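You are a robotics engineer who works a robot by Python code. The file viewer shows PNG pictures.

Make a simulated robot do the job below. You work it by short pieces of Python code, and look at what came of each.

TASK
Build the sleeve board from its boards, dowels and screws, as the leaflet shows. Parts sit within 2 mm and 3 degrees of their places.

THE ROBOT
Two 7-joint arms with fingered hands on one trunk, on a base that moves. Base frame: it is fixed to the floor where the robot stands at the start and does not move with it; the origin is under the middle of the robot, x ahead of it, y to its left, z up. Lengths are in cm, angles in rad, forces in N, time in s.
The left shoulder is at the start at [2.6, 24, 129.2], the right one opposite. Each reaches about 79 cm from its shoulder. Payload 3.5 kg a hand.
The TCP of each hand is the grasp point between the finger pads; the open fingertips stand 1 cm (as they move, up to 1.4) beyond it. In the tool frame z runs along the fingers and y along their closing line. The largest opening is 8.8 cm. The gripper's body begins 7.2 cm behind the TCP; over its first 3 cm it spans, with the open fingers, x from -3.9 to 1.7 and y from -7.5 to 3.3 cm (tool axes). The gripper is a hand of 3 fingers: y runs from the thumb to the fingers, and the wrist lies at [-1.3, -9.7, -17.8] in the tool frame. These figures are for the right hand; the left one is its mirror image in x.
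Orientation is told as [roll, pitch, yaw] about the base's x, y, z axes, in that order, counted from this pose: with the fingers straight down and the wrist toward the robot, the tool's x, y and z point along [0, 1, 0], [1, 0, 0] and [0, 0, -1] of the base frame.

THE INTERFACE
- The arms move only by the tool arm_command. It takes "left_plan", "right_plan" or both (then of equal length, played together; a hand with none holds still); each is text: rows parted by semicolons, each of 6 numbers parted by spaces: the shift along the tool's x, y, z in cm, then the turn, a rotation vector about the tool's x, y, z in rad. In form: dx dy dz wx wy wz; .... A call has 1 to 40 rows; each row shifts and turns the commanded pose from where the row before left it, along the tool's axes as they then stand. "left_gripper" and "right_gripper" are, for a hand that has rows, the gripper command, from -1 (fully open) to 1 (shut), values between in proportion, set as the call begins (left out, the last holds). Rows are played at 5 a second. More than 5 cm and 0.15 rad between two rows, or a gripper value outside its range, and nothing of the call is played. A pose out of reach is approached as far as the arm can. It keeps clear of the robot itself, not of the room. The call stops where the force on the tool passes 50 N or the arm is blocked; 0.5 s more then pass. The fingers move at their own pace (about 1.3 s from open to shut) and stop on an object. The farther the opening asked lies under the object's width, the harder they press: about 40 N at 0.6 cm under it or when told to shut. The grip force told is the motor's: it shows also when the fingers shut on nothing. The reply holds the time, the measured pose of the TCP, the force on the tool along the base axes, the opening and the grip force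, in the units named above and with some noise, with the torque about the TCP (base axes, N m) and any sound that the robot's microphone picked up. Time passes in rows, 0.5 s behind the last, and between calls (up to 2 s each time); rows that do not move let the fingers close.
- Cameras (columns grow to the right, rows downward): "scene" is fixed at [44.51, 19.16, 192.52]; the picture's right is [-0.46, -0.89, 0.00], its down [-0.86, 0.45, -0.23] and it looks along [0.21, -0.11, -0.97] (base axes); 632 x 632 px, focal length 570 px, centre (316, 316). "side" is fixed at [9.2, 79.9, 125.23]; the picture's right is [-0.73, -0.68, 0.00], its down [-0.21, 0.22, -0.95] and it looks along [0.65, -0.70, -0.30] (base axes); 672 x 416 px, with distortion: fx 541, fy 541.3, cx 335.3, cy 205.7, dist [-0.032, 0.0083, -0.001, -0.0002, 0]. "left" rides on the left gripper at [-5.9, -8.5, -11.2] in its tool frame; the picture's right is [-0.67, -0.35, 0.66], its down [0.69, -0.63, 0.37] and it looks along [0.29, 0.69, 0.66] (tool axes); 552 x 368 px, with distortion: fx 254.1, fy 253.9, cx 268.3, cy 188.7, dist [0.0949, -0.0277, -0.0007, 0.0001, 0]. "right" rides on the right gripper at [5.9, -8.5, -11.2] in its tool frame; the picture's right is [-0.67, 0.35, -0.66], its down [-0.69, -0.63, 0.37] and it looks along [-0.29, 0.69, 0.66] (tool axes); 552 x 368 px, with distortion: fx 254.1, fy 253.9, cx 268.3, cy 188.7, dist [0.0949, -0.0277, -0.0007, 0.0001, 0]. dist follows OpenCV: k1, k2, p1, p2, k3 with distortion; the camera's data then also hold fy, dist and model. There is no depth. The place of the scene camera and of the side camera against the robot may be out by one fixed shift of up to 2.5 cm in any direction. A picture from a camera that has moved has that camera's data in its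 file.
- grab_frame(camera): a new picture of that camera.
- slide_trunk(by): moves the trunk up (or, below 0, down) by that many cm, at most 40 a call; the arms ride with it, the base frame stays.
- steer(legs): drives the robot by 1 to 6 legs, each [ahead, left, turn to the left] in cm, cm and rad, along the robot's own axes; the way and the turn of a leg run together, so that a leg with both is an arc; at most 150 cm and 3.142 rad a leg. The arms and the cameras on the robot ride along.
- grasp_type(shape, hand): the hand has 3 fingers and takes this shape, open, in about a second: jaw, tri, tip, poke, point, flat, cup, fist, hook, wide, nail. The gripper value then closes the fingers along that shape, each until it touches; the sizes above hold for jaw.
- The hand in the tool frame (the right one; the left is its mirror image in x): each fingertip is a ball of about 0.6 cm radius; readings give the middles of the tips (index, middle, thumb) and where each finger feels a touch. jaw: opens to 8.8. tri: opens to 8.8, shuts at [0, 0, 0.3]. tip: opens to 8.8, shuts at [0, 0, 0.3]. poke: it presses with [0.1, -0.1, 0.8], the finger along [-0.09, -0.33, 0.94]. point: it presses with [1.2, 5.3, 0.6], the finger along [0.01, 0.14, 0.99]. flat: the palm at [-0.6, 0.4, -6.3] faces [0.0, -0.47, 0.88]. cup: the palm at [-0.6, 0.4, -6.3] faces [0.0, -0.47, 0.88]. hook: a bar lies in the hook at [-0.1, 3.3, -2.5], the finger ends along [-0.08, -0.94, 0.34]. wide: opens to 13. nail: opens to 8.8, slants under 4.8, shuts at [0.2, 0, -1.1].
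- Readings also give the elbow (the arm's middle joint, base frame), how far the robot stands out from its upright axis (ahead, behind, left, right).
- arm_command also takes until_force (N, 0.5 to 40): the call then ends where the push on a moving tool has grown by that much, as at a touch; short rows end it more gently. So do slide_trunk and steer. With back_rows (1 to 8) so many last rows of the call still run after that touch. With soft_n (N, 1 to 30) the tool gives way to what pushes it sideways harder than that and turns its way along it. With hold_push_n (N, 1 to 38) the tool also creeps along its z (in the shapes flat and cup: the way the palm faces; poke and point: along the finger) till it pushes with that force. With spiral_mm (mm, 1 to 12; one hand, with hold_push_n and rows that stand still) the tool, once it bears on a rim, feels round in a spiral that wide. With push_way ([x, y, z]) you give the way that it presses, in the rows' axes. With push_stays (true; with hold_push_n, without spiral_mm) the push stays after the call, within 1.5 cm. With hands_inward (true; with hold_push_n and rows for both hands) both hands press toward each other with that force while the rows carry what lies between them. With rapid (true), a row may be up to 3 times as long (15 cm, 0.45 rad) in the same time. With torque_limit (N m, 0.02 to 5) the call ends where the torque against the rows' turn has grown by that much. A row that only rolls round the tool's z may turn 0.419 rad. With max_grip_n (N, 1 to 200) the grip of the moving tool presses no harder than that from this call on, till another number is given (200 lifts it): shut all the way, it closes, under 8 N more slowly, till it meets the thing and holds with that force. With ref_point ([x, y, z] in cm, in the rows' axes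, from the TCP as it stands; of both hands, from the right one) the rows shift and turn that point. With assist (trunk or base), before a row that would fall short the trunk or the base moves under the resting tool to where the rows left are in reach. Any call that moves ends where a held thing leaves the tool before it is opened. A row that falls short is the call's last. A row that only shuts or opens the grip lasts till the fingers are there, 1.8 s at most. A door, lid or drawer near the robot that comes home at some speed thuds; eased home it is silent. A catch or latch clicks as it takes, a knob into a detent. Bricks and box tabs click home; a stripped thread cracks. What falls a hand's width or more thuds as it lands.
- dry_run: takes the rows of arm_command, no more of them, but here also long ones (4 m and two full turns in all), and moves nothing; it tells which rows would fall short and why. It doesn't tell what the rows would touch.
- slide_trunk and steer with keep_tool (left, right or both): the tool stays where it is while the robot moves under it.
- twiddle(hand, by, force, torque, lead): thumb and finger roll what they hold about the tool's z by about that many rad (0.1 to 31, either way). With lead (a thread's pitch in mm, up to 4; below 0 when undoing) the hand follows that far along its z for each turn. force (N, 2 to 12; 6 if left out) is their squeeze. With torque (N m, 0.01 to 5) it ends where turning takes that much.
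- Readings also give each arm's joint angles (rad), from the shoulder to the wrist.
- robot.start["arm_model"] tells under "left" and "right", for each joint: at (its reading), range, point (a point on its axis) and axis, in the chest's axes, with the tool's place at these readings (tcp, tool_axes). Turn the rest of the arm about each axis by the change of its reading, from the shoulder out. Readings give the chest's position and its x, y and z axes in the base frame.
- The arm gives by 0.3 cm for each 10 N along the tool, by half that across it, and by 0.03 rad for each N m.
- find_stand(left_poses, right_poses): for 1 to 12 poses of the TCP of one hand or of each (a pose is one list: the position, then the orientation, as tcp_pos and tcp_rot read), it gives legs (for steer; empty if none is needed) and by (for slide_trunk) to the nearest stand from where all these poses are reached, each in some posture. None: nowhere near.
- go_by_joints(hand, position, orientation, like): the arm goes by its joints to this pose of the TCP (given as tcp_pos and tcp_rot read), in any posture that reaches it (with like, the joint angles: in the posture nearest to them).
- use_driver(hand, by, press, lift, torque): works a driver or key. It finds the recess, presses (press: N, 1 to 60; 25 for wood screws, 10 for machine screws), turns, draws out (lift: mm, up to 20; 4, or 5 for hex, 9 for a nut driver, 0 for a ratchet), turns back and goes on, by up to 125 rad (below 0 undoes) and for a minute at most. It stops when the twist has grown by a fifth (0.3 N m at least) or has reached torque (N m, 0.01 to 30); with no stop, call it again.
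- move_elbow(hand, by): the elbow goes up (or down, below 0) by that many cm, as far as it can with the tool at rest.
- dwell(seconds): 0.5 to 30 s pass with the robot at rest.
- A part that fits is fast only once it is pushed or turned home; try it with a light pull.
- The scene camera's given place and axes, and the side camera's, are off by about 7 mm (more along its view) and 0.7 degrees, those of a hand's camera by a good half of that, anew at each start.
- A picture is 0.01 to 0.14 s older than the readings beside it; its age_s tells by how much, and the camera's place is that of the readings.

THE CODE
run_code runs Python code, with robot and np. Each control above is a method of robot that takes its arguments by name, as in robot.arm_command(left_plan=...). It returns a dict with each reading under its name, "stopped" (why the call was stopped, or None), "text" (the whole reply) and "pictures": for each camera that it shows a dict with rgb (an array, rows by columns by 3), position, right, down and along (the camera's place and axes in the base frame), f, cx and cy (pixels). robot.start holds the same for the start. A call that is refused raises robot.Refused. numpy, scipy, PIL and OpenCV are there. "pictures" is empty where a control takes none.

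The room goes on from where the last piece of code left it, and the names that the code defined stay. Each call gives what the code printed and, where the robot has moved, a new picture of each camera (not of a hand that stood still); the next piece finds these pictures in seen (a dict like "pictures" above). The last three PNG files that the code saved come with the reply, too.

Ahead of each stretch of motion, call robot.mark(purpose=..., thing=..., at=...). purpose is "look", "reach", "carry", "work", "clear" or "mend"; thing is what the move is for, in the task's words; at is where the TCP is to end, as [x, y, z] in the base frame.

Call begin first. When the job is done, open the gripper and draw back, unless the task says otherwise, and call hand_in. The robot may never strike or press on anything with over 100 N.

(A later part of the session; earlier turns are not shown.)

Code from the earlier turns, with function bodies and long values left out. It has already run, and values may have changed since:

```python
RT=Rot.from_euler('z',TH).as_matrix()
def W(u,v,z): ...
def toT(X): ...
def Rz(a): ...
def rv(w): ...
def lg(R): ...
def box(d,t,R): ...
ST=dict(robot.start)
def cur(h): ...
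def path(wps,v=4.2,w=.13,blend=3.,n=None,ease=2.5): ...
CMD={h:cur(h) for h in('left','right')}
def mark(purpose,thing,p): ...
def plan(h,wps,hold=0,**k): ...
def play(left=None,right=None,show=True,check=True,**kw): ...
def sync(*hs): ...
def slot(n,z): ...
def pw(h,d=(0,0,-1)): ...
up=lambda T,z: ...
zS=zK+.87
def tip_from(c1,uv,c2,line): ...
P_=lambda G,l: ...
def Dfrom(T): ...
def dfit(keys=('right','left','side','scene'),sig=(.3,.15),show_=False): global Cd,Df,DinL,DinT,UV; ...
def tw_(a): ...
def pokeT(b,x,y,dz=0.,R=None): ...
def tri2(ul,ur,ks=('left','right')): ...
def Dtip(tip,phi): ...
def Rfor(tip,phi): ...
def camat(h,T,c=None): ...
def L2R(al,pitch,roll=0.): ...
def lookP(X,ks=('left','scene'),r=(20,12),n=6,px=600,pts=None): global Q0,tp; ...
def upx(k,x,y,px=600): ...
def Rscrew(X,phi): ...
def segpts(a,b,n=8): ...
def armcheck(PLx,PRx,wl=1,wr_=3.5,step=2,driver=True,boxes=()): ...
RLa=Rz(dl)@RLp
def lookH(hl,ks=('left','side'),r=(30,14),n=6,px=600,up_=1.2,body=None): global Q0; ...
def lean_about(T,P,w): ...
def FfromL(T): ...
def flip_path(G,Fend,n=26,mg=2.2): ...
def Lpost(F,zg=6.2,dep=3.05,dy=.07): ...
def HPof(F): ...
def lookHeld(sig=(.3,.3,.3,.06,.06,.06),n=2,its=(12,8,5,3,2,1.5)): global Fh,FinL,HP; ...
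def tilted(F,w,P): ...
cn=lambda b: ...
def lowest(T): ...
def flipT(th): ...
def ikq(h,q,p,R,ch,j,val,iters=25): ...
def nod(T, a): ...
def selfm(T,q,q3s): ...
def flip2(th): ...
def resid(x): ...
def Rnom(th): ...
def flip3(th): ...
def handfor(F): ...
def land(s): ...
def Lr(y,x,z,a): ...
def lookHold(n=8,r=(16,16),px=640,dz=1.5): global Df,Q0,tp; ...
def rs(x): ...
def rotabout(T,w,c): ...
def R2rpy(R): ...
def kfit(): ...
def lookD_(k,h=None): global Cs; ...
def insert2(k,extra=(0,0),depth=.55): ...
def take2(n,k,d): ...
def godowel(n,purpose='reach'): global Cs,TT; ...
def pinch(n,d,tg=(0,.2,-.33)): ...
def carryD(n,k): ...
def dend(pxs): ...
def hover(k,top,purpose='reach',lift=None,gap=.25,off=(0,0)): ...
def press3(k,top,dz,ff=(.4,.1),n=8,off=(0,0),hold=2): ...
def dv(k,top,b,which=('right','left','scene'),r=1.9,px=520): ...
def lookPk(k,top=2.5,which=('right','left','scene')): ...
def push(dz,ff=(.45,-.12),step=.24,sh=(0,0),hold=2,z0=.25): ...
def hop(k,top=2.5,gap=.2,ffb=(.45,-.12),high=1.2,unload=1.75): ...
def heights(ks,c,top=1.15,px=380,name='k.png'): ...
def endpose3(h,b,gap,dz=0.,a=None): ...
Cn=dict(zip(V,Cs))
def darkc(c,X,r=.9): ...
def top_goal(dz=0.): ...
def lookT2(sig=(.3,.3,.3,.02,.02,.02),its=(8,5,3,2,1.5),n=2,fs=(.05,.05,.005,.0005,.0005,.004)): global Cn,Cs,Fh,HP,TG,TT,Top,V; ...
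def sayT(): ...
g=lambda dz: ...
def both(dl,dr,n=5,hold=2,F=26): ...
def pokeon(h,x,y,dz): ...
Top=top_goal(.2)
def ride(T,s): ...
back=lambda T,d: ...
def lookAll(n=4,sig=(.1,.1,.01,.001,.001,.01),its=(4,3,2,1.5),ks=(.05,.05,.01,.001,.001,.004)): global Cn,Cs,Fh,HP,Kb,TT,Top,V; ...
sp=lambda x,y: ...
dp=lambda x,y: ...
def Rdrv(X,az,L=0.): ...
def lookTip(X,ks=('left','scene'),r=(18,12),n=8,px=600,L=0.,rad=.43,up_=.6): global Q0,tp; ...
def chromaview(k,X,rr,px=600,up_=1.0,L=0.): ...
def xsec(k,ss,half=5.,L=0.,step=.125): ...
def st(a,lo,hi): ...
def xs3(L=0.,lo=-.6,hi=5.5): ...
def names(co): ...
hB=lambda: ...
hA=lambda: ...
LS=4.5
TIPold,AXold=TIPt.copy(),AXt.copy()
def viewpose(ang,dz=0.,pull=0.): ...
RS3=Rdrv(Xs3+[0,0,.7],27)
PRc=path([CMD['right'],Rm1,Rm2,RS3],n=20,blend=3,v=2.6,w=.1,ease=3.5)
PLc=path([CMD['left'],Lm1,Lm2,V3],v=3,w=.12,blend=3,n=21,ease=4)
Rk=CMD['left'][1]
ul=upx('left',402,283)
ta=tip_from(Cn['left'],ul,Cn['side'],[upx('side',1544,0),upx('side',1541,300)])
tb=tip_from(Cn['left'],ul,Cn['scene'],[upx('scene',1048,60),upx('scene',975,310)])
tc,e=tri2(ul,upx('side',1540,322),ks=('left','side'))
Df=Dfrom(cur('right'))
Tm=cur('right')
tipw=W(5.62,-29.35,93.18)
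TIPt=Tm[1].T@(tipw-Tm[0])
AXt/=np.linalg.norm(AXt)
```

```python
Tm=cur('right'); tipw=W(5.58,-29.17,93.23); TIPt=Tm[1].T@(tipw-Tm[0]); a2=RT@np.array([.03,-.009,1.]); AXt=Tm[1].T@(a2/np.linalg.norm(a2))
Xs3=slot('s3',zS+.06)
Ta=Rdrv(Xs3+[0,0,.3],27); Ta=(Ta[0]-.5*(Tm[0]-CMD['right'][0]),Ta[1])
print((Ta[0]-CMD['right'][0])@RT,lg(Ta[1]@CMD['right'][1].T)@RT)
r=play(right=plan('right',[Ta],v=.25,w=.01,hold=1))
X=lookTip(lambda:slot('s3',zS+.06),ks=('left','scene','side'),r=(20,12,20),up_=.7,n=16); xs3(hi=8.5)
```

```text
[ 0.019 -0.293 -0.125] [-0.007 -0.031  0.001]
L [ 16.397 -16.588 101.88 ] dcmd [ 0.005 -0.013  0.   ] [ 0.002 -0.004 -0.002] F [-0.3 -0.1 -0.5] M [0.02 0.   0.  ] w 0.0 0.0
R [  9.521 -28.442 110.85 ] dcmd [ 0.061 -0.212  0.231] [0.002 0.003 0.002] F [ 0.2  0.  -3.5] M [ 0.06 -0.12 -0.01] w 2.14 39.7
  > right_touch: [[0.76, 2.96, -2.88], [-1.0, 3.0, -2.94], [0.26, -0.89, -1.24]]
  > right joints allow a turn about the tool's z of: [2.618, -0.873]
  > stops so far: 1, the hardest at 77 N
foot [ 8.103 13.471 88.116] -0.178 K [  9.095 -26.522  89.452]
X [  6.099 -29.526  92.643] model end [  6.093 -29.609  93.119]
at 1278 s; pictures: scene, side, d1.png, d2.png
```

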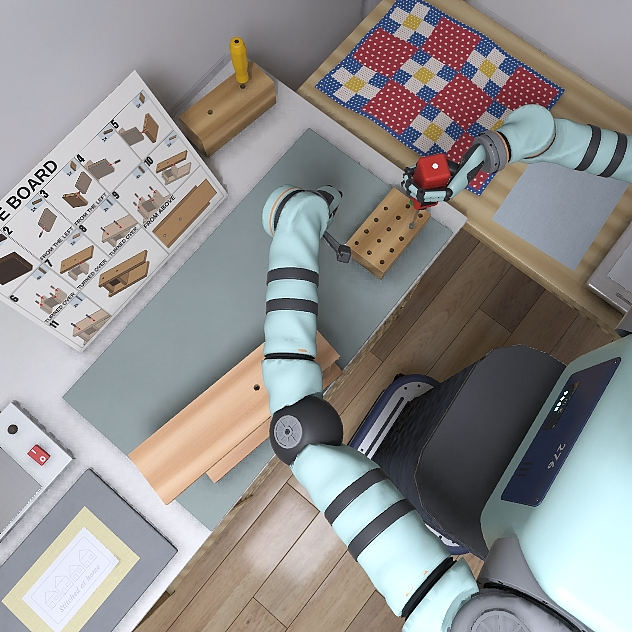

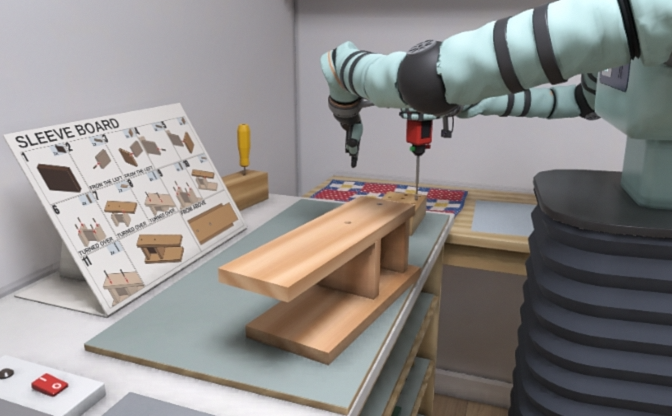

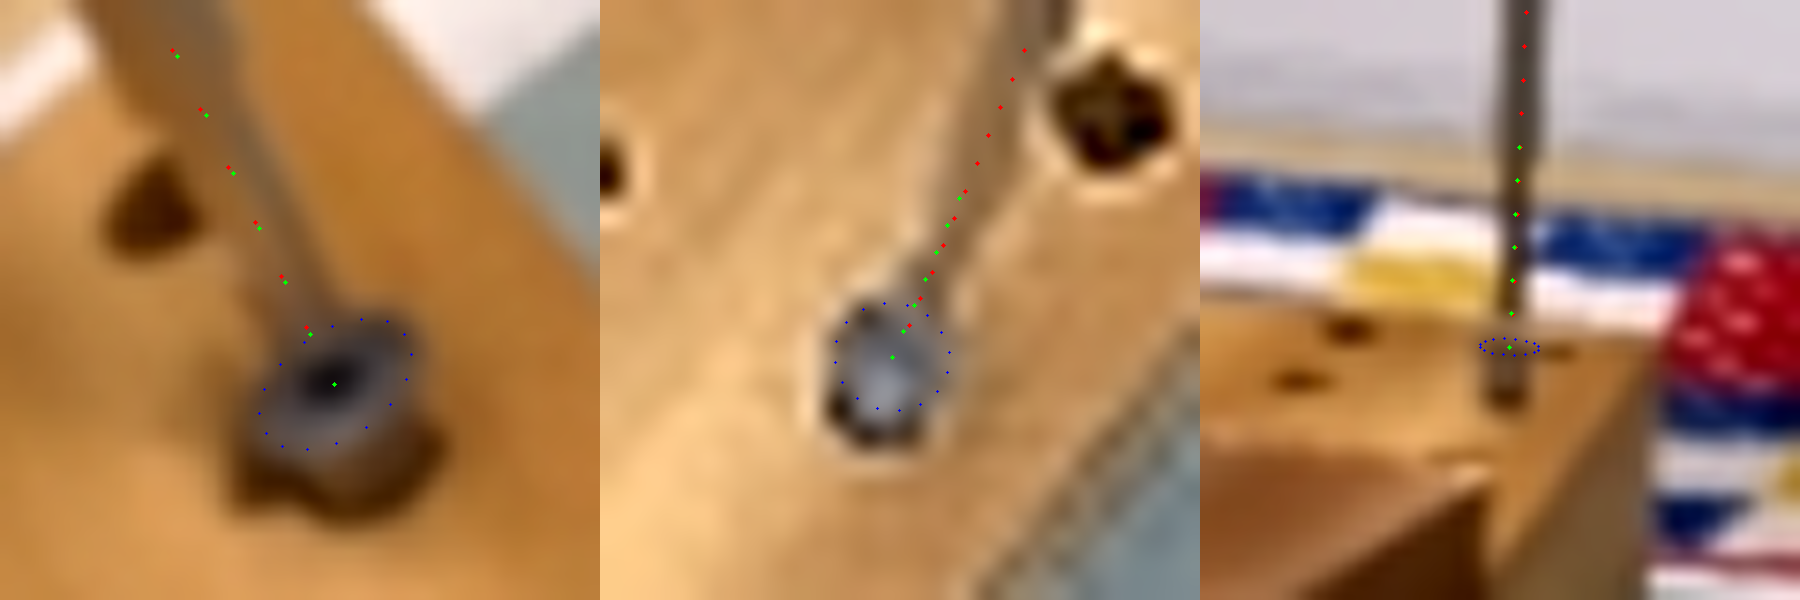

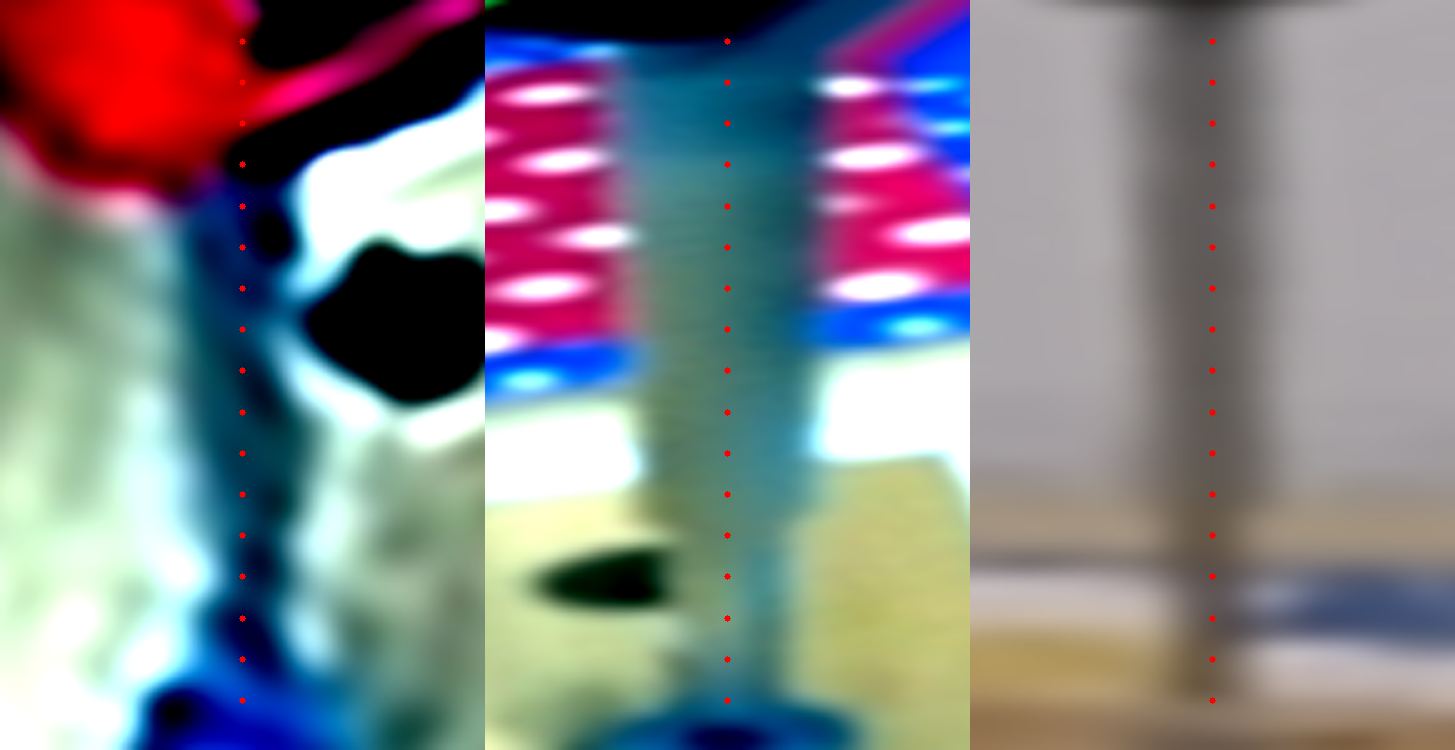

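```python
pr,Rr=CMD['right']
Ta=(pr+RT@np.array([.0,.06,-.15]),Rr); Tb=(pr+RT@np.array([.0,.06,-.98]),Rr)
mark('work','screw',Tb[0])
r=play(right=plan('right',[Ta,Tb],v=.2,hold=2,blend=.05))
print(ST.get('right_mean force'))
X=lookTip(lambda:slot('s3',zS+.06),ks=('left','scene','side'),r=(20,12,20),up_=.7,n=3); xs3(hi=8.5)
```

```text
L [ 16.32  -16.436 102.   ] dcmd [-0.071  0.139  0.12 ] [ 0.    -0.005 -0.002] F [-1.  -0.5  0.5] M [-0.01  0.    0.01] w 0.0 0.1
R [  9.457 -28.285 109.97 ] dcmd [-0.002 -0.115  0.331] [-0.005  0.007  0.003] F [-0.7  0.4  6.2] M [-0.03  0.26  0.04] w 2.15 40.8
  > right_touch: [[0.62, 2.91, -2.92], [-1.07, 3.02, -2.95], [0.17, -0.87, -1.18]]
  > right joints allow a turn about the tool's z of: [2.618, -0.873]
  > stops so far: 1, the hardest at 77 N
[0.3, 0.6, 5.48]
foot [ 8.106 13.473 88.113] -0.178 K [  9.091 -26.514  89.456]
X [  6.093 -29.517  92.643] model end [  5.961 -29.591  92.262]
at 1280 s; pictures: scene, right, side, d1.png, d2.png
```

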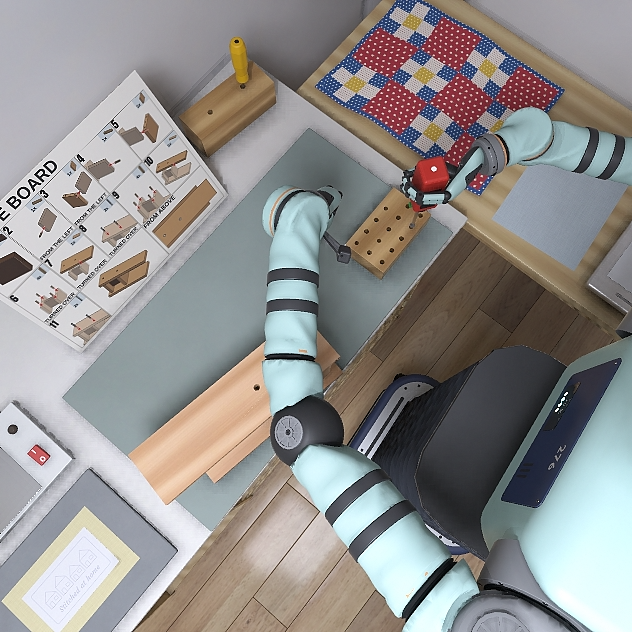

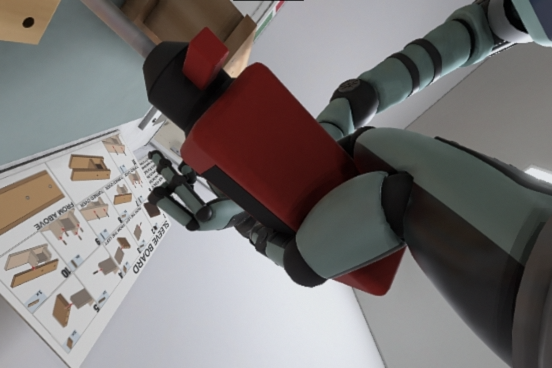

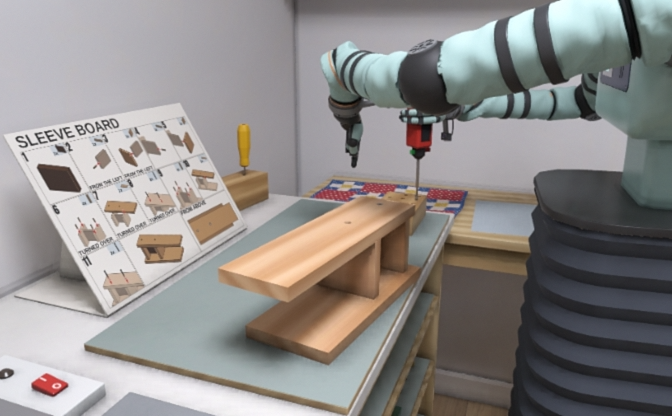

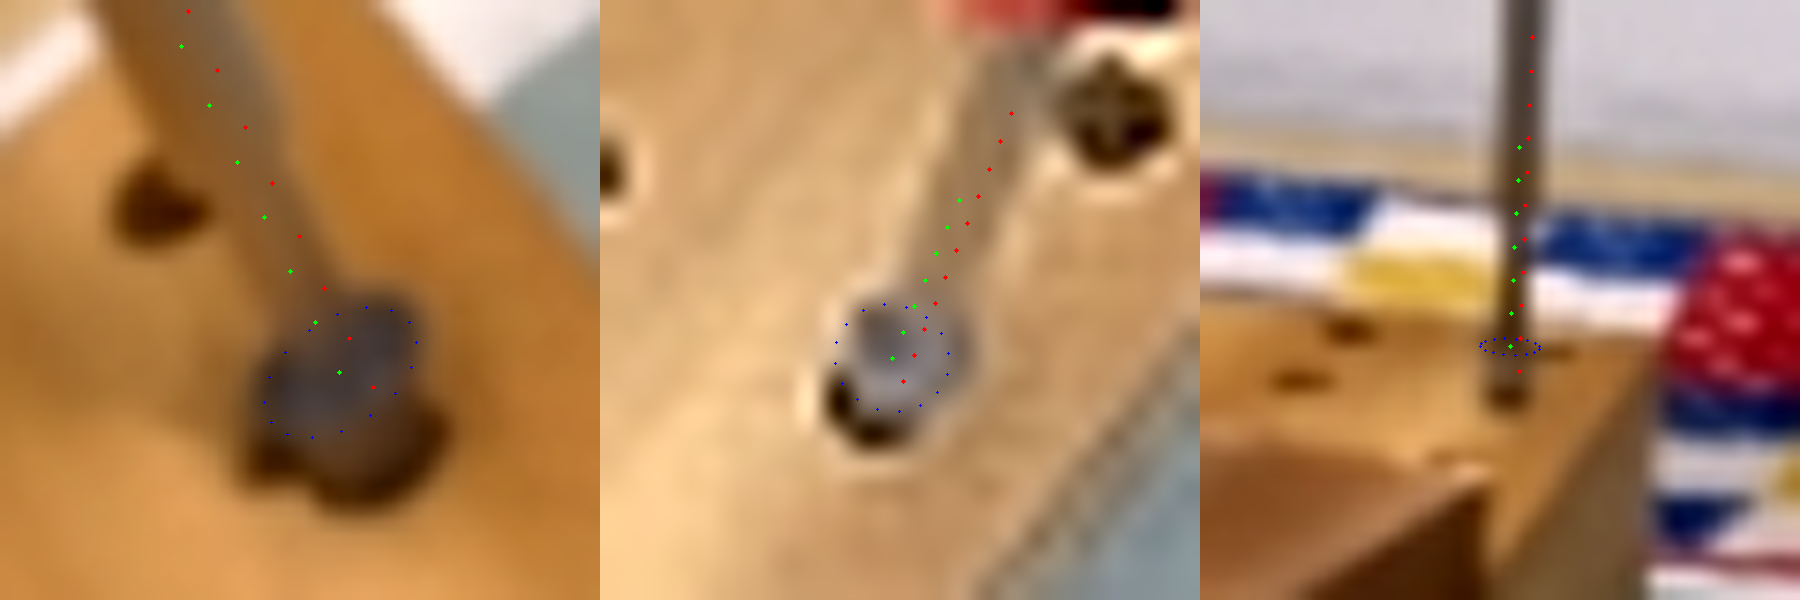

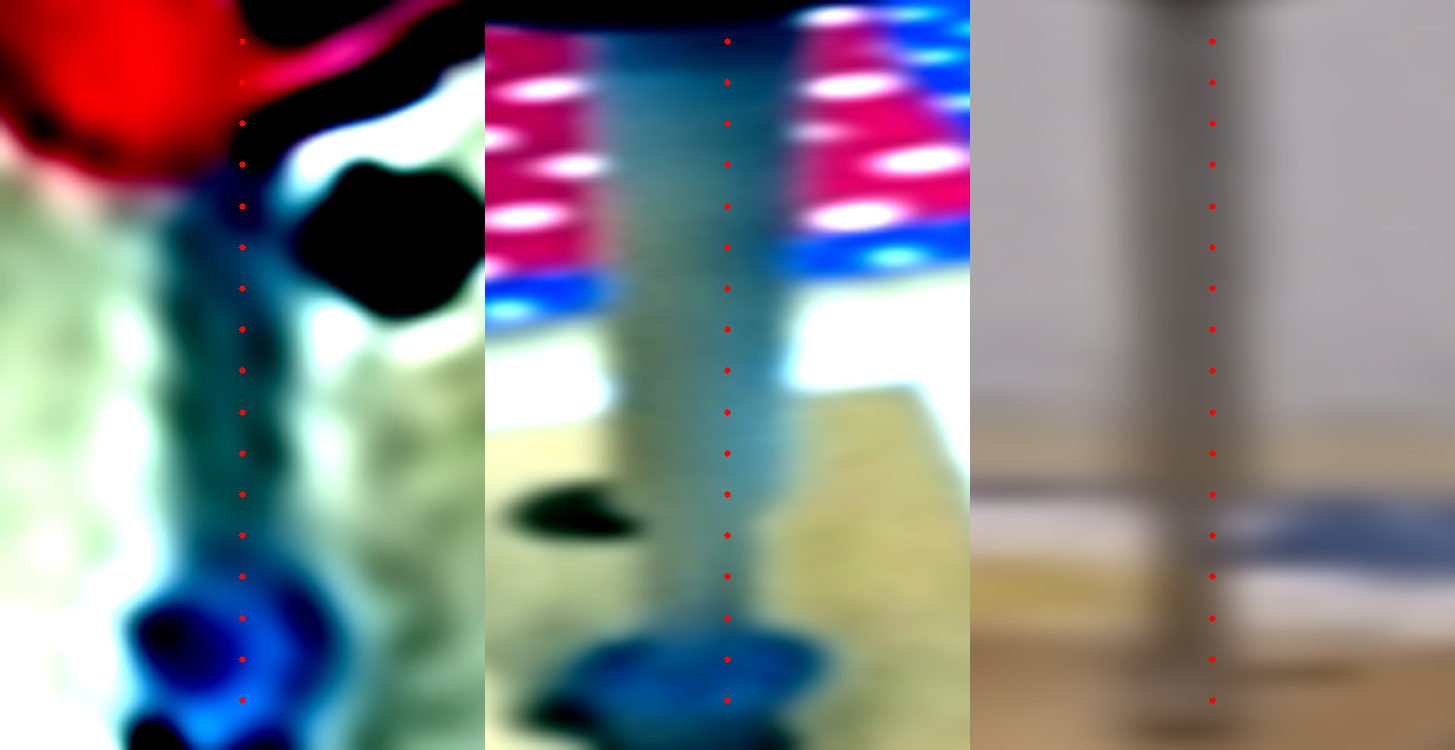

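```python
Ta=up(CMD['right'],7.0)
mark('carry','screw',Ta[0])
r=play(right=plan('right',[Ta],v=.9,hold=1))
X=lookTip(lambda:Xs3+[0,0,2.2],ks=('left','scene'),r=(60,24),up_=2.5,n=8,L=4.5); xs3(L=4.5,hi=8)
Tm=cur('right'); D0_=Df
ax=Tm[1]@AXt; xd=RT@Rz(np.radians(27)+1.536-np.radians(62))@[1,0,0]; xd-=ax*(xd@ax); xd/=np.linalg.norm(xd)
Df=box(Df['d'],Tm[0]+Tm[1]@TIPt+ax*16.55,np.c_[xd,np.cross(ax,xd),ax]); DinT=(Tm[1].T@(Df['t']-Tm[0]),Tm[1].T@Df['R'])
for az in(62,70):
    RA1=Rdrv(hA()+[0,0,1.0],az,LS)
    Rm1=Rdrv(W(6.5,-27,101.5),31,LS); Rm2=Rdrv(hA()+[0,0,3.0]+RT@np.array([-.3,-3,0]),az-3,LS)
    PRc=path([CMD['right'],Rm1,Rm2,RA1],n=26,blend=3,v=2.6,w=.1,ease=4)
    LA0=pokeT(Top,0,3.2,.6,RLa)
    Lm1=(W(16,-8,107),CMD['left'][1]@rv(.2*lg(CMD['left'][1].T@RLa))); Lm2=(LA0[0]+[0,0,4]+RT@np.array([1.,-1.5,0]),RLa)
    PLc=path([CMD['left'],Lm1,Lm2,LA0],v=3,w=.12,blend=3,n=22,ease=3)
    armcheck(PLc,PRc,boxes=[Top],step=3)
```

```text
L [ 16.399 -16.404 101.93 ] dcmd [0.007 0.171 0.05 ] [ 0.002 -0.004 -0.002] F [0.1 0.2 0.9] M [-0.02  0.01  0.03] w 0.0 0.0
R [  9.467 -28.235 116.61 ] dcmd [ 0.008 -0.065 -0.029] [-0.004  0.002 -0.   ] F [-1.   0.3 -3.6] M [ 0.04 -0.13  0.01] w 2.17 40.2
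  > right_touch: [[0.78, 2.88, -2.91], [-0.98, 2.99, -3.03], [0.34, -0.9, -1.16]]
  > right joints allow a turn about the tool's z of: [2.443, -1.571]
  > stops so far: 1, the hardest at 77 N
foot [ 8.105 13.484 88.111] -0.178 K [  9.084 -26.502  89.46 ]
X [  6.107 -29.525  94.843] model end [  6.044 -29.523  94.383]
0 arms 10.8 err 0.00 0.00 [ 1.29  0.06 -0.99  0.92  1.65 -1.3  -0.05] [-0.1   1.1   0.03  2.11 -0.86  0.72  0.16] [(13.6, 26.3)]
3 arms 13.3 err 0.00 0.00 [ 1.23  0.26 -1.    1.24  1.58 -1.29  0.2 ] [-0.02  1.18  0.04  2.14 -0.84  0.69  0.27] [(10.6, 25.7)]
6 arms 14.3 err 0.00 0.00 [ 1.15  0.49 -0.98  1.57  1.45 -1.28  0.49] [ 0.2   1.23 -0.12  2.19 -0.84  0.6   0.42] [(8.0, 20.9)]
9 arms 14.1 err 0.00 0.00 [ 1.    0.68 -0.93  1.85  1.21 -1.26  0.8 ] [ 0.47  1.19 -0.39  2.19 -0.92  0.49  0.55] [(6.0, 14.8)]
12 arms 13.0 err 0.00 0.00 [ 0.82  0.83 -0.85  2.05  0.99 -1.27  1.06] [ 0.71  1.09 -0.63  2.15 -1.01  0.42  0.67] [(5.1, 8.7)]
15 arms 11.8 err 0.00 0.00 [ 0.62  0.95 -0.74  2.18  0.8  -1.29  1.29] [ 0.9   0.94 -0.8   2.06 -1.07  0.38  0.73] [(4.6, 3.3)]
18 arms 11.2 err 0.00 0.00 [ 0.4   1.02 -0.64  2.24  0.6  -1.26  1.46] [ 1.03  0.76 -0.89  1.92 -1.1   0.41  0.72] [(2.9, 2.4)]
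21 arms 9.9 err 0.00 0.00 [ 0.32  1.03 -0.64  2.21  0.49 -1.15  1.45] [ 1.11  0.55 -0.92  1.72 -1.09  0.5   0.62] [(0.1, 2.4)]
24 arms 6.5 err 0.00 0.00 [ 0.32  1.03 -0.64  2.21  0.49 -1.15  1.45] [ 1.12  0.41 -0.91  1.56 -1.08  0.6   0.47] [(0.1, 0.8)]
25 arms 6.3 err 0.00 0.00 [ 0.32  1.03 -0.64  2.21  0.49 -1.15  1.45] [ 1.12  0.4  -0.9   1.55 -1.08  0.61  0.46] [(0.1, 0.6)]
every row is in reach
0 arms 10.8 err 0.00 0.00 [ 1.29  0.06 -0.99  0.92  1.65 -1.3  -0.05] [-0.1   1.1   0.03  2.11 -0.86  0.72  0.16] [(13.6, 26.3)]
3 arms 13.3 err 0.00 0.00 [ 1.23  0.26 -1.    1.24  1.58 -1.29  0.2 ] [-0.02  1.18  0.04  2.14 -0.83  0.69  0.27] [(10.6, 25.6)]
6 arms 14.3 err 0.00 0.00 [ 1.15  0.49 -0.98  1.57  1.45 -1.28  0.49] [ 0.21  1.22 -0.12  2.18 -0.84  0.62  0.41] [(8.0, 20.9)]
9 arms 14.1 err 0.00 0.00 [ 1.    0.68 -0.93  1.85  1.21 -1.26  0.8 ] [ 0.47  1.16 -0.38  2.17 -0.91  0.56  0.5 ] [(6.0, 14.8)]
12 arms 13.1 err 0.00 0.00 [ 0.82  0.83 -0.85  2.05  0.99 -1.27  1.06] [ 0.69  1.04 -0.59  2.11 -0.99  0.54  0.57] [(5.1, 8.8)]
15 arms 11.8 err 0.00 0.00 [ 0.62  0.95 -0.74  2.18  0.8  -1.29  1.29] [ 0.87  0.88 -0.73  2.   -1.04  0.56  0.58] [(4.6, 3.3)]
18 arms 11.2 err 0.00 0.00 [ 0.4   1.02 -0.64  2.24  0.6  -1.26  1.46] [ 0.99  0.69 -0.81  1.84 -1.05  0.63  0.53] [(2.9, 2.4)]
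21 arms 10.0 err 0.00 0.00 [ 0.32  1.03 -0.64  2.21  0.49 -1.15  1.45] [ 1.1   0.49 -0.84  1.61 -1.04  0.75  0.4 ] [(0.1, 2.4)]
24 arms 6.5 err 0.00 0.00 [ 0.32  1.03 -0.64  2.21  0.49 -1.15  1.45] [ 1.13  0.35 -0.86  1.44 -1.03  0.85  0.26] [(0.1, 0.8)]
25 arms 6.3 err 0.00 0.00 [ 0.32  1.03 -0.64  2.21  0.49 -1.15  1.45] [ 1.13  0.34 -0.86  1.42 -1.03  0.85  0.25] [(0.1, 0.6)]
every row is in reach
at 1283 s; pictures: scene, right, side, d1.png, d2.png
```

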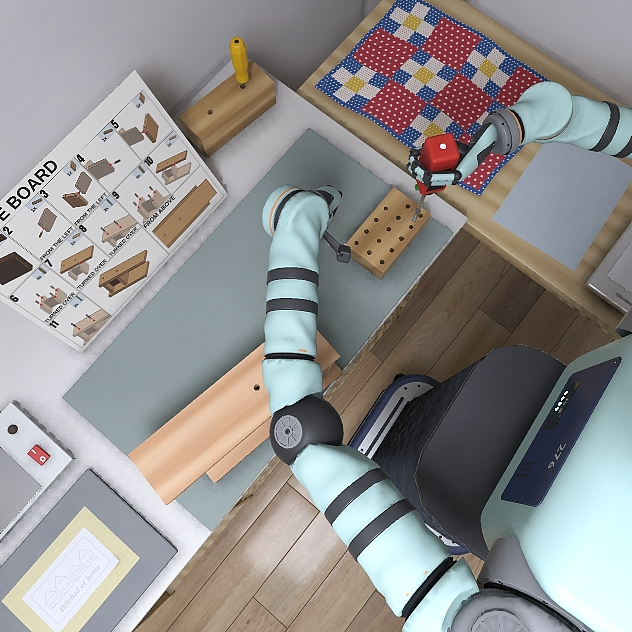

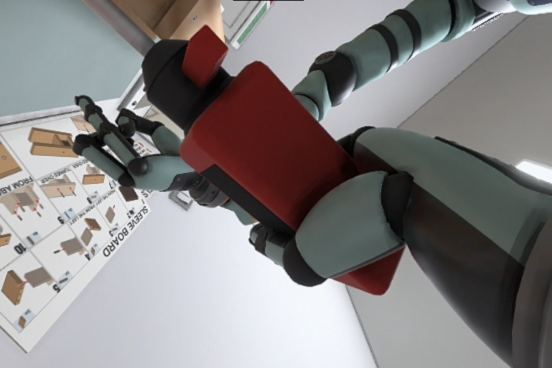

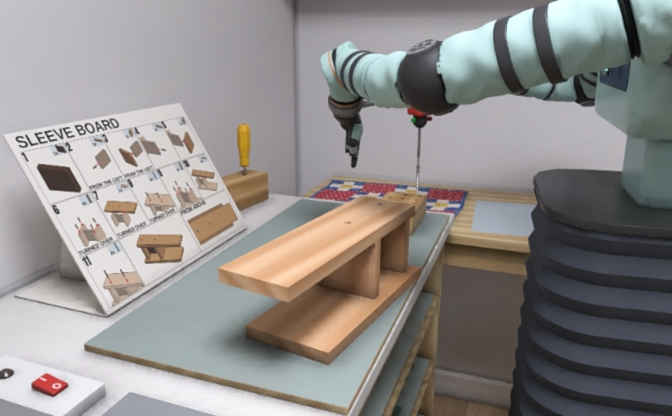

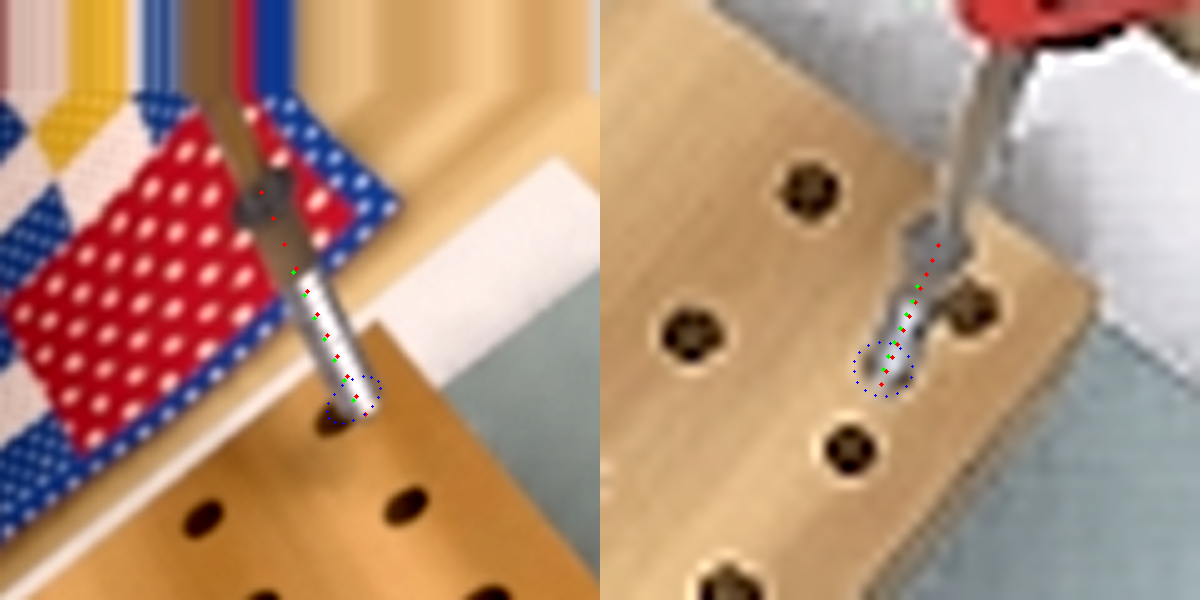

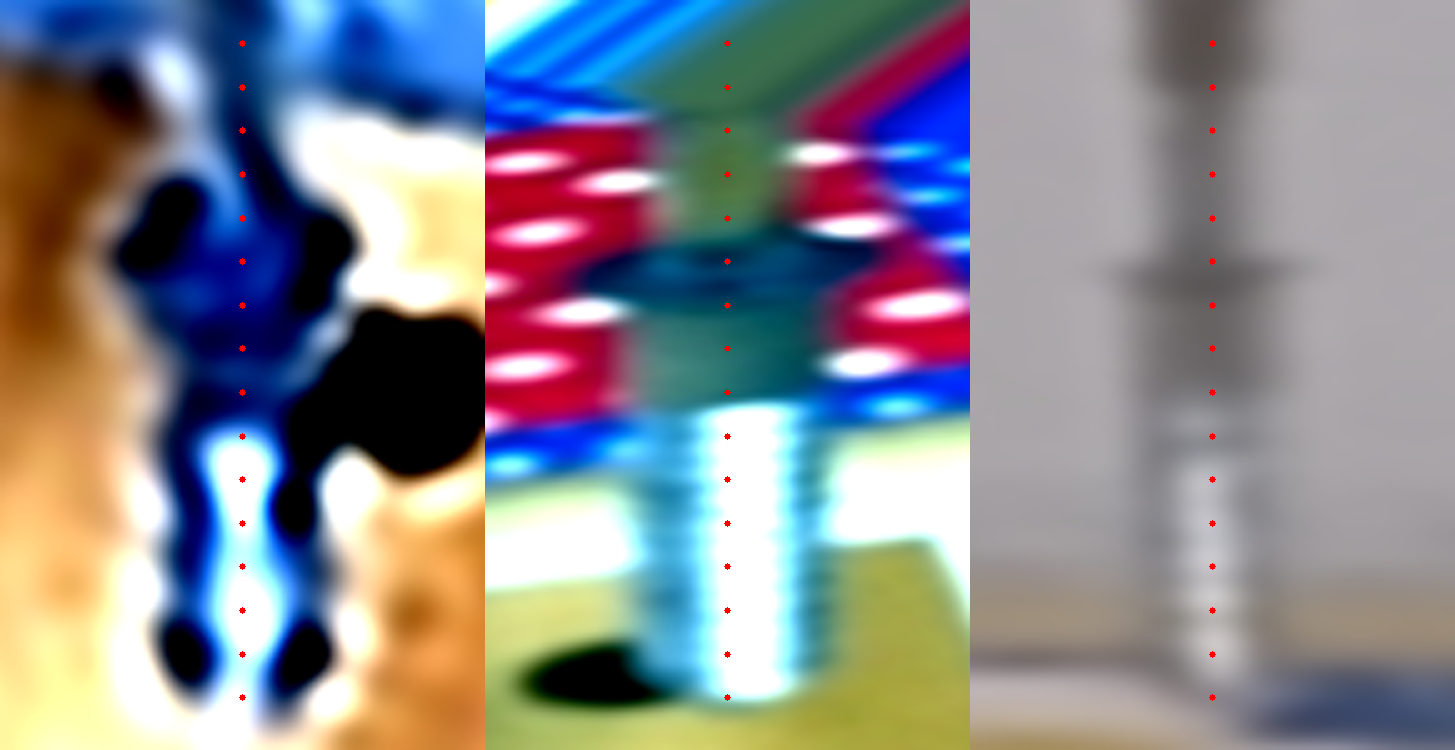

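```python
az=65
RA1=Rdrv(hA()+[0,0,1.0],az,LS)
Rm1=Rdrv(W(6.5,-27,101.5),31,LS); Rm2=Rdrv(hA()+[0,0,3.0]+RT@np.array([-.3,-3,0]),az-3,LS)
PRc=path([CMD['right'],Rm1,Rm2,RA1],n=26,blend=3,v=2.6,w=.1,ease=4)
mark('carry','screw',RA1[0])
r=play(left=PLc,right=PRc+[PRc[-1]])
X=lookTip(hA,ks=('left','side','scene'),r=(45,22,18),up_=1.2,n=10,L=LS,rad=.43)
```

```text
L [  9.267  19.727 101.41 ] dcmd [0.255 0.064 0.131] [-0.005 -0.     0.   ] F [0.2 0.3 0.7] M [0.   0.01 0.01] w 0.0 0.0
R [  9.78   14.978 123.07 ] dcmd [ 0.019 -0.156 -0.032] [ 0.002 -0.001 -0.004] F [ 0.8  0.1 -3.3] M [ 0.08 -0.04  0.  ] w 2.14 39.7
  > right_touch: [[0.89, 2.89, -2.92], [-1.01, 2.99, -2.95], [0.29, -0.75, -1.24]]
  > left joints allow a turn about the tool's z of: [0.873, -1.396]
  > right joints allow a turn about the tool's z of: [1.745, -2.443]
  > stops so far: 1, the hardest at 77 N
foot [ 8.104 13.45  88.113] -0.178 K [  9.106 -26.492  89.46 ]
X [ 7.845 12.071 99.864] model end [  7.88   12.001 100.823]
at 1289 s; pictures: scene, right, left, side, d1.png
```

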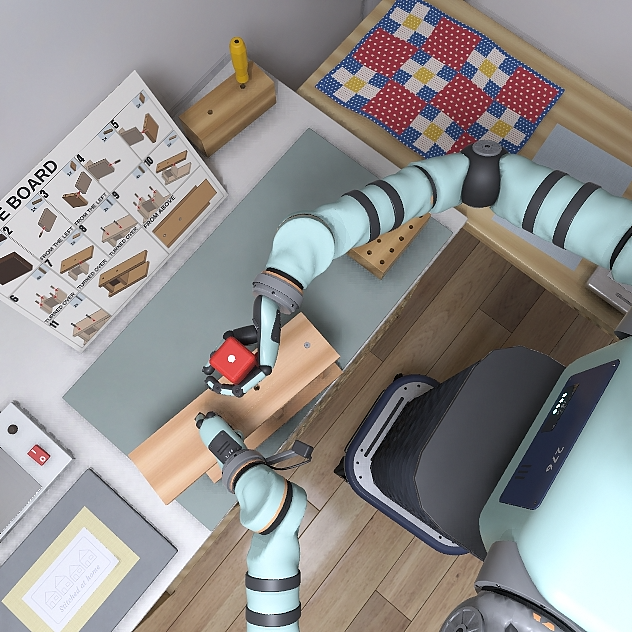

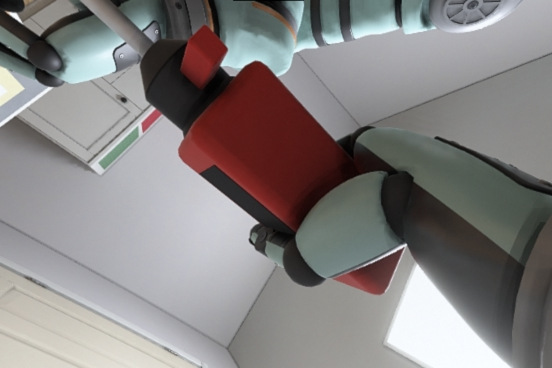

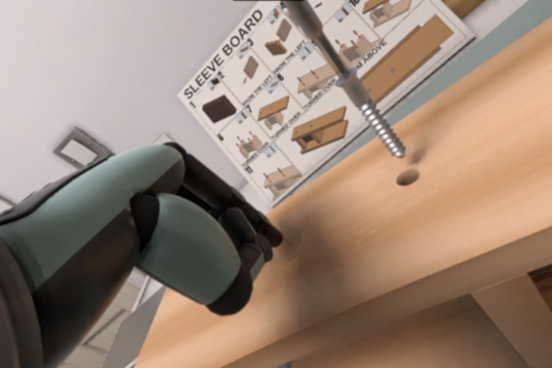

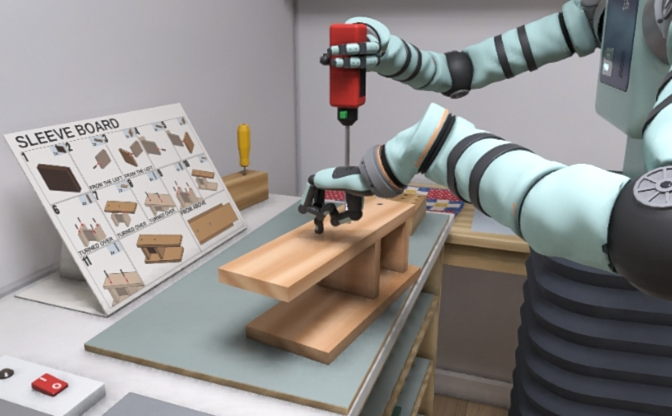

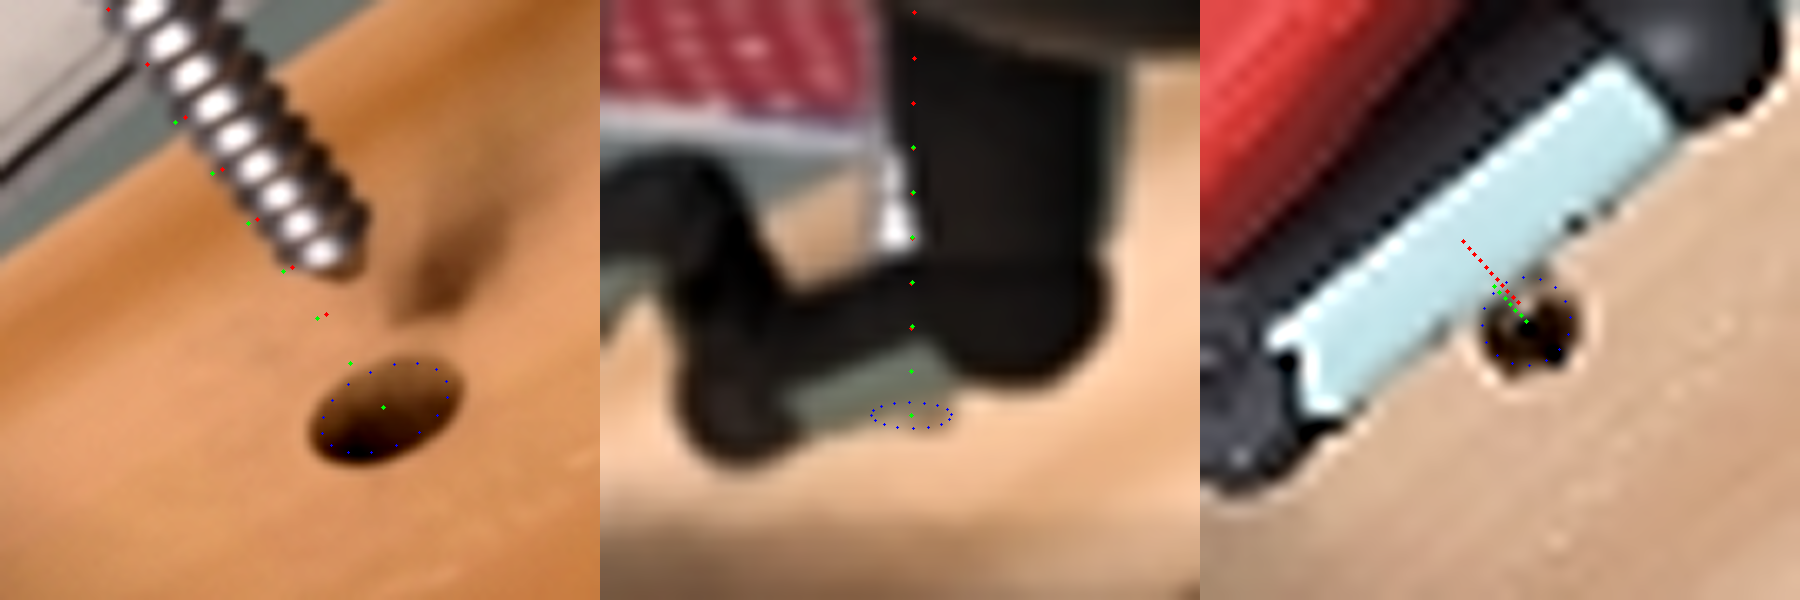

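```python
pl,Rl=CMD['left']
mark('work','top board',pl-[0,0,.7])
rowsL=[(pl-[0,0,z],Rl) for z in(.3,.6,.9,1.2,1.45,1.65,1.7,1.7,1.7,1.7)]
r=play(left=rowsL,hold_push_n=25,push_way=pw('left'),push_stays=True)
Ta=(CMD['right'][0]+RT@np.array([-.28,.40,-.8]),CMD['right'][1])
mark('carry','screw',Ta[0]-[0,0,2.5])
r=play(right=plan('right',[Ta],v=.3,hold=1))
X=lookTip(hA,ks=('left','side','scene'),r=(32,18,14),up_=.7,n=10,L=LS,rad=.43)
```

```text
L [  9.133  19.719 100.29 ] dcmd [0.122 0.056 0.711] [-0.006 -0.017  0.   ] F [ 0.7  2.9 24.8] M [-0.07 -0.18  0.01] w 0.0 0.0
R [  9.621  14.86  123.13 ] dcmd [-0.14  -0.273  0.028] [ 0.002 -0.001 -0.004] F [ 0.2  0.  -3.3] M [ 0.17 -0.07 -0.03] w 2.14 39.9
  > left_touch: [[-0.2, 0.43, 0.76], -, -]
  > right_touch: [[0.8, 2.9, -2.89], [-1.03, 3.01, -2.96], [0.27, -0.94, -1.2]]
  > left joints allow a turn about the tool's z of: [0.873, -1.571]
  > stops so far: 1, the hardest at 77 N
L [  9.12   19.713 100.29 ] dcmd [0.108 0.051 0.711] [-0.006 -0.017  0.   ] F [-0.3  2.5 23.7] M [-0.03 -0.18  0.  ] w 0.0 0.2
R [  9.444  15.262 122.35 ] dcmd [-0.037 -0.272  0.048] [ 0.002 -0.001 -0.004] F [-0.1  0.  -3. ] M [ 0.11 -0.05  0.01] w 2.14 39.7
  > left_touch: [[-0.22, 0.4, 0.81], -, -]
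  > right_touch: [[0.77, 2.9, -2.88], [-0.98, 2.95, -3.06], [0.36, -0.89, -1.19]]
  > right joints allow a turn about the tool's z of: [1.745, -2.443]
  > stops so far: 1, the hardest at 77 N
foot [ 8.126 13.408 88.11 ] -0.179 K [  9.094 -26.498  89.46 ]
X [ 7.859 12.073 99.866] model end [  7.545  12.285 100.103]
at 1294 s; pictures: scene, right, left, side, d1.png
```

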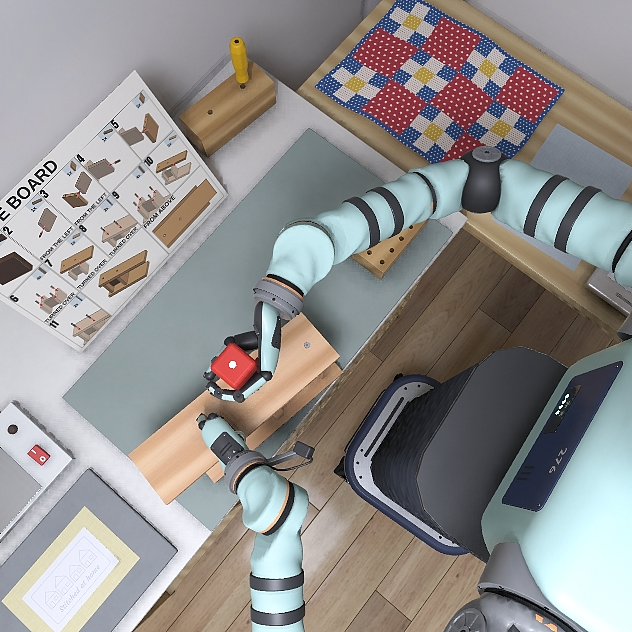

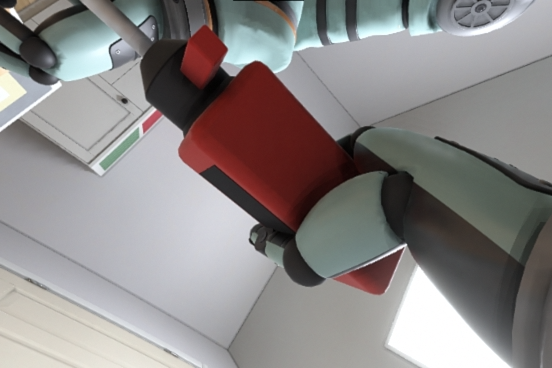

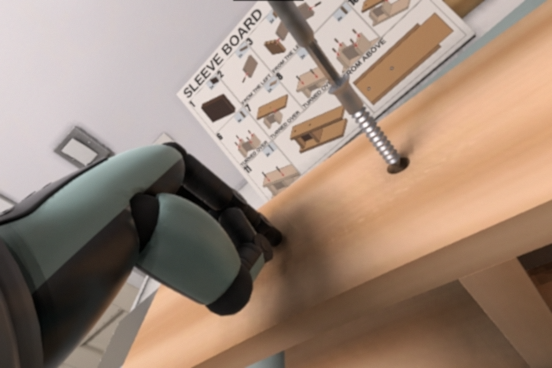

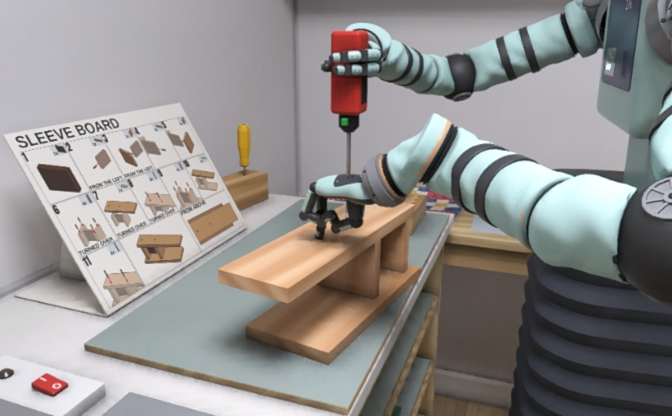

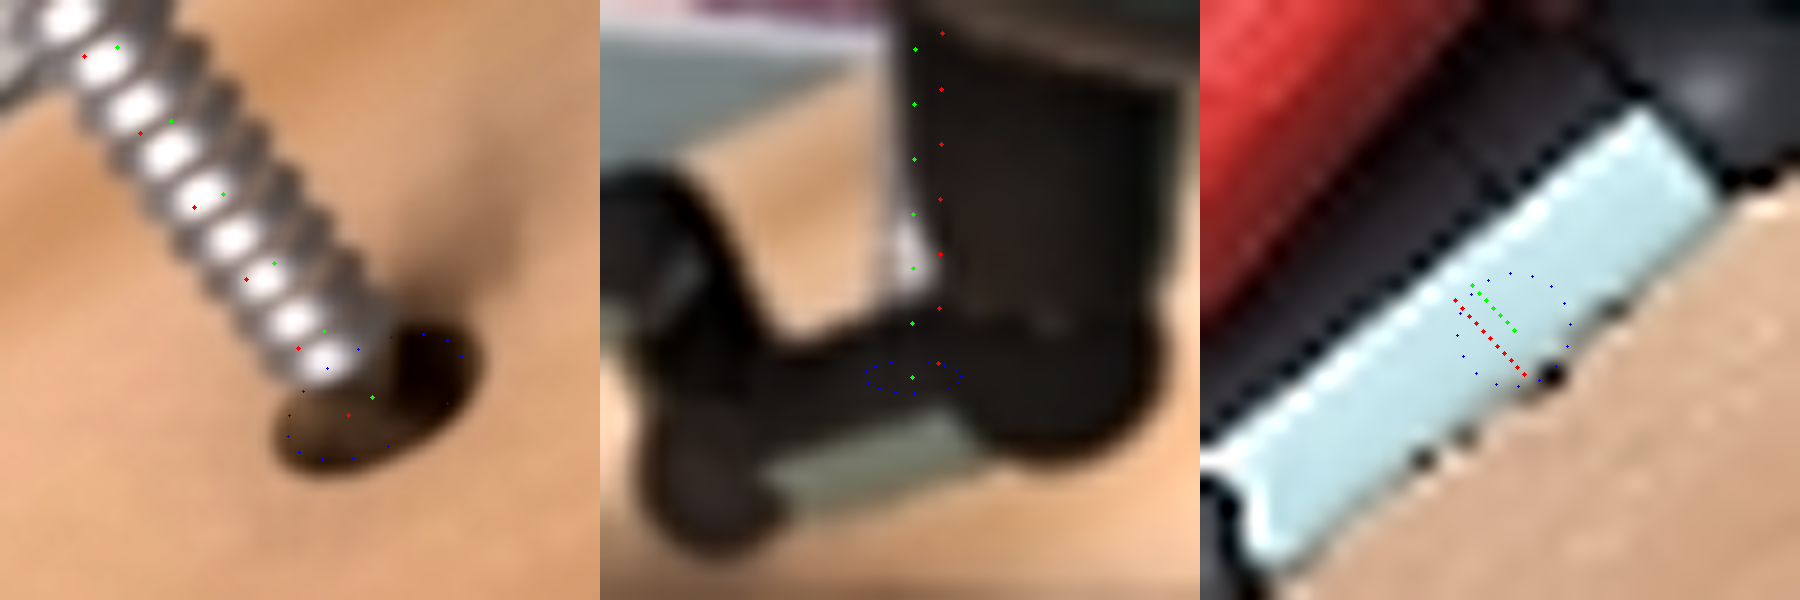

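```python
pr,Rr=CMD['right']
Tb=(pr+RT@np.array([.04,.0,-2.4]),Rr)
r=play(right=plan('right',[Tb],v=.25,hold=1),until_force=6)
print(ST.get('right_mean force'),r.get('left_still pressing with'))
X=lookTip(hA,ks=('left','side'),r=(50,24),up_=1.7,n=8,L=LS,rad=.43)
```

```text
STOPPED: stopped in row 10 (right hand): the force on the tool changed by as much as was asked; the commanded pose now lies on the row's line, as far along as the tool got
L [  8.944  19.658 100.41 ] dcmd [-0.067 -0.005  0.831] [-0.006 -0.02   0.001] F [-5.4  3.4 25.7] M [-0.05 -0.22  0.03] w 0.0 0.1
R [  9.475  15.335 120.85 ] dcmd [-0.045 -0.198  0.948] [-0.012 -0.01  -0.   ] F [ 0.3 -0.1 -1.9] M [-0.04 -0.1   0.04] w 2.17 40.6
  > left_touch: [[-0.14, 0.51, 0.85], -, -]
  > right_touch: [[0.32, 2.89, -2.61], [-0.83, 3.02, -3.04], [0.25, -2.41, -4.36]]
  > right joints allow a turn about the tool's z of: [1.571, -2.443]
  > stops so far: 1, the hardest at 77 N
  > stopped in row 10 (right hand): the force on the tool changed by as much as was asked; the commanded pose now lies on the row's line, as far along as the tool got
None 25
foot [ 8.135 13.372 88.108] -0.18 K [  9.097 -26.515  89.461]
X [ 7.863 12.057 99.866] model end [ 7.783 12.039 98.631]
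at 1296 s; pictures: scene, right, side, d1.png
```

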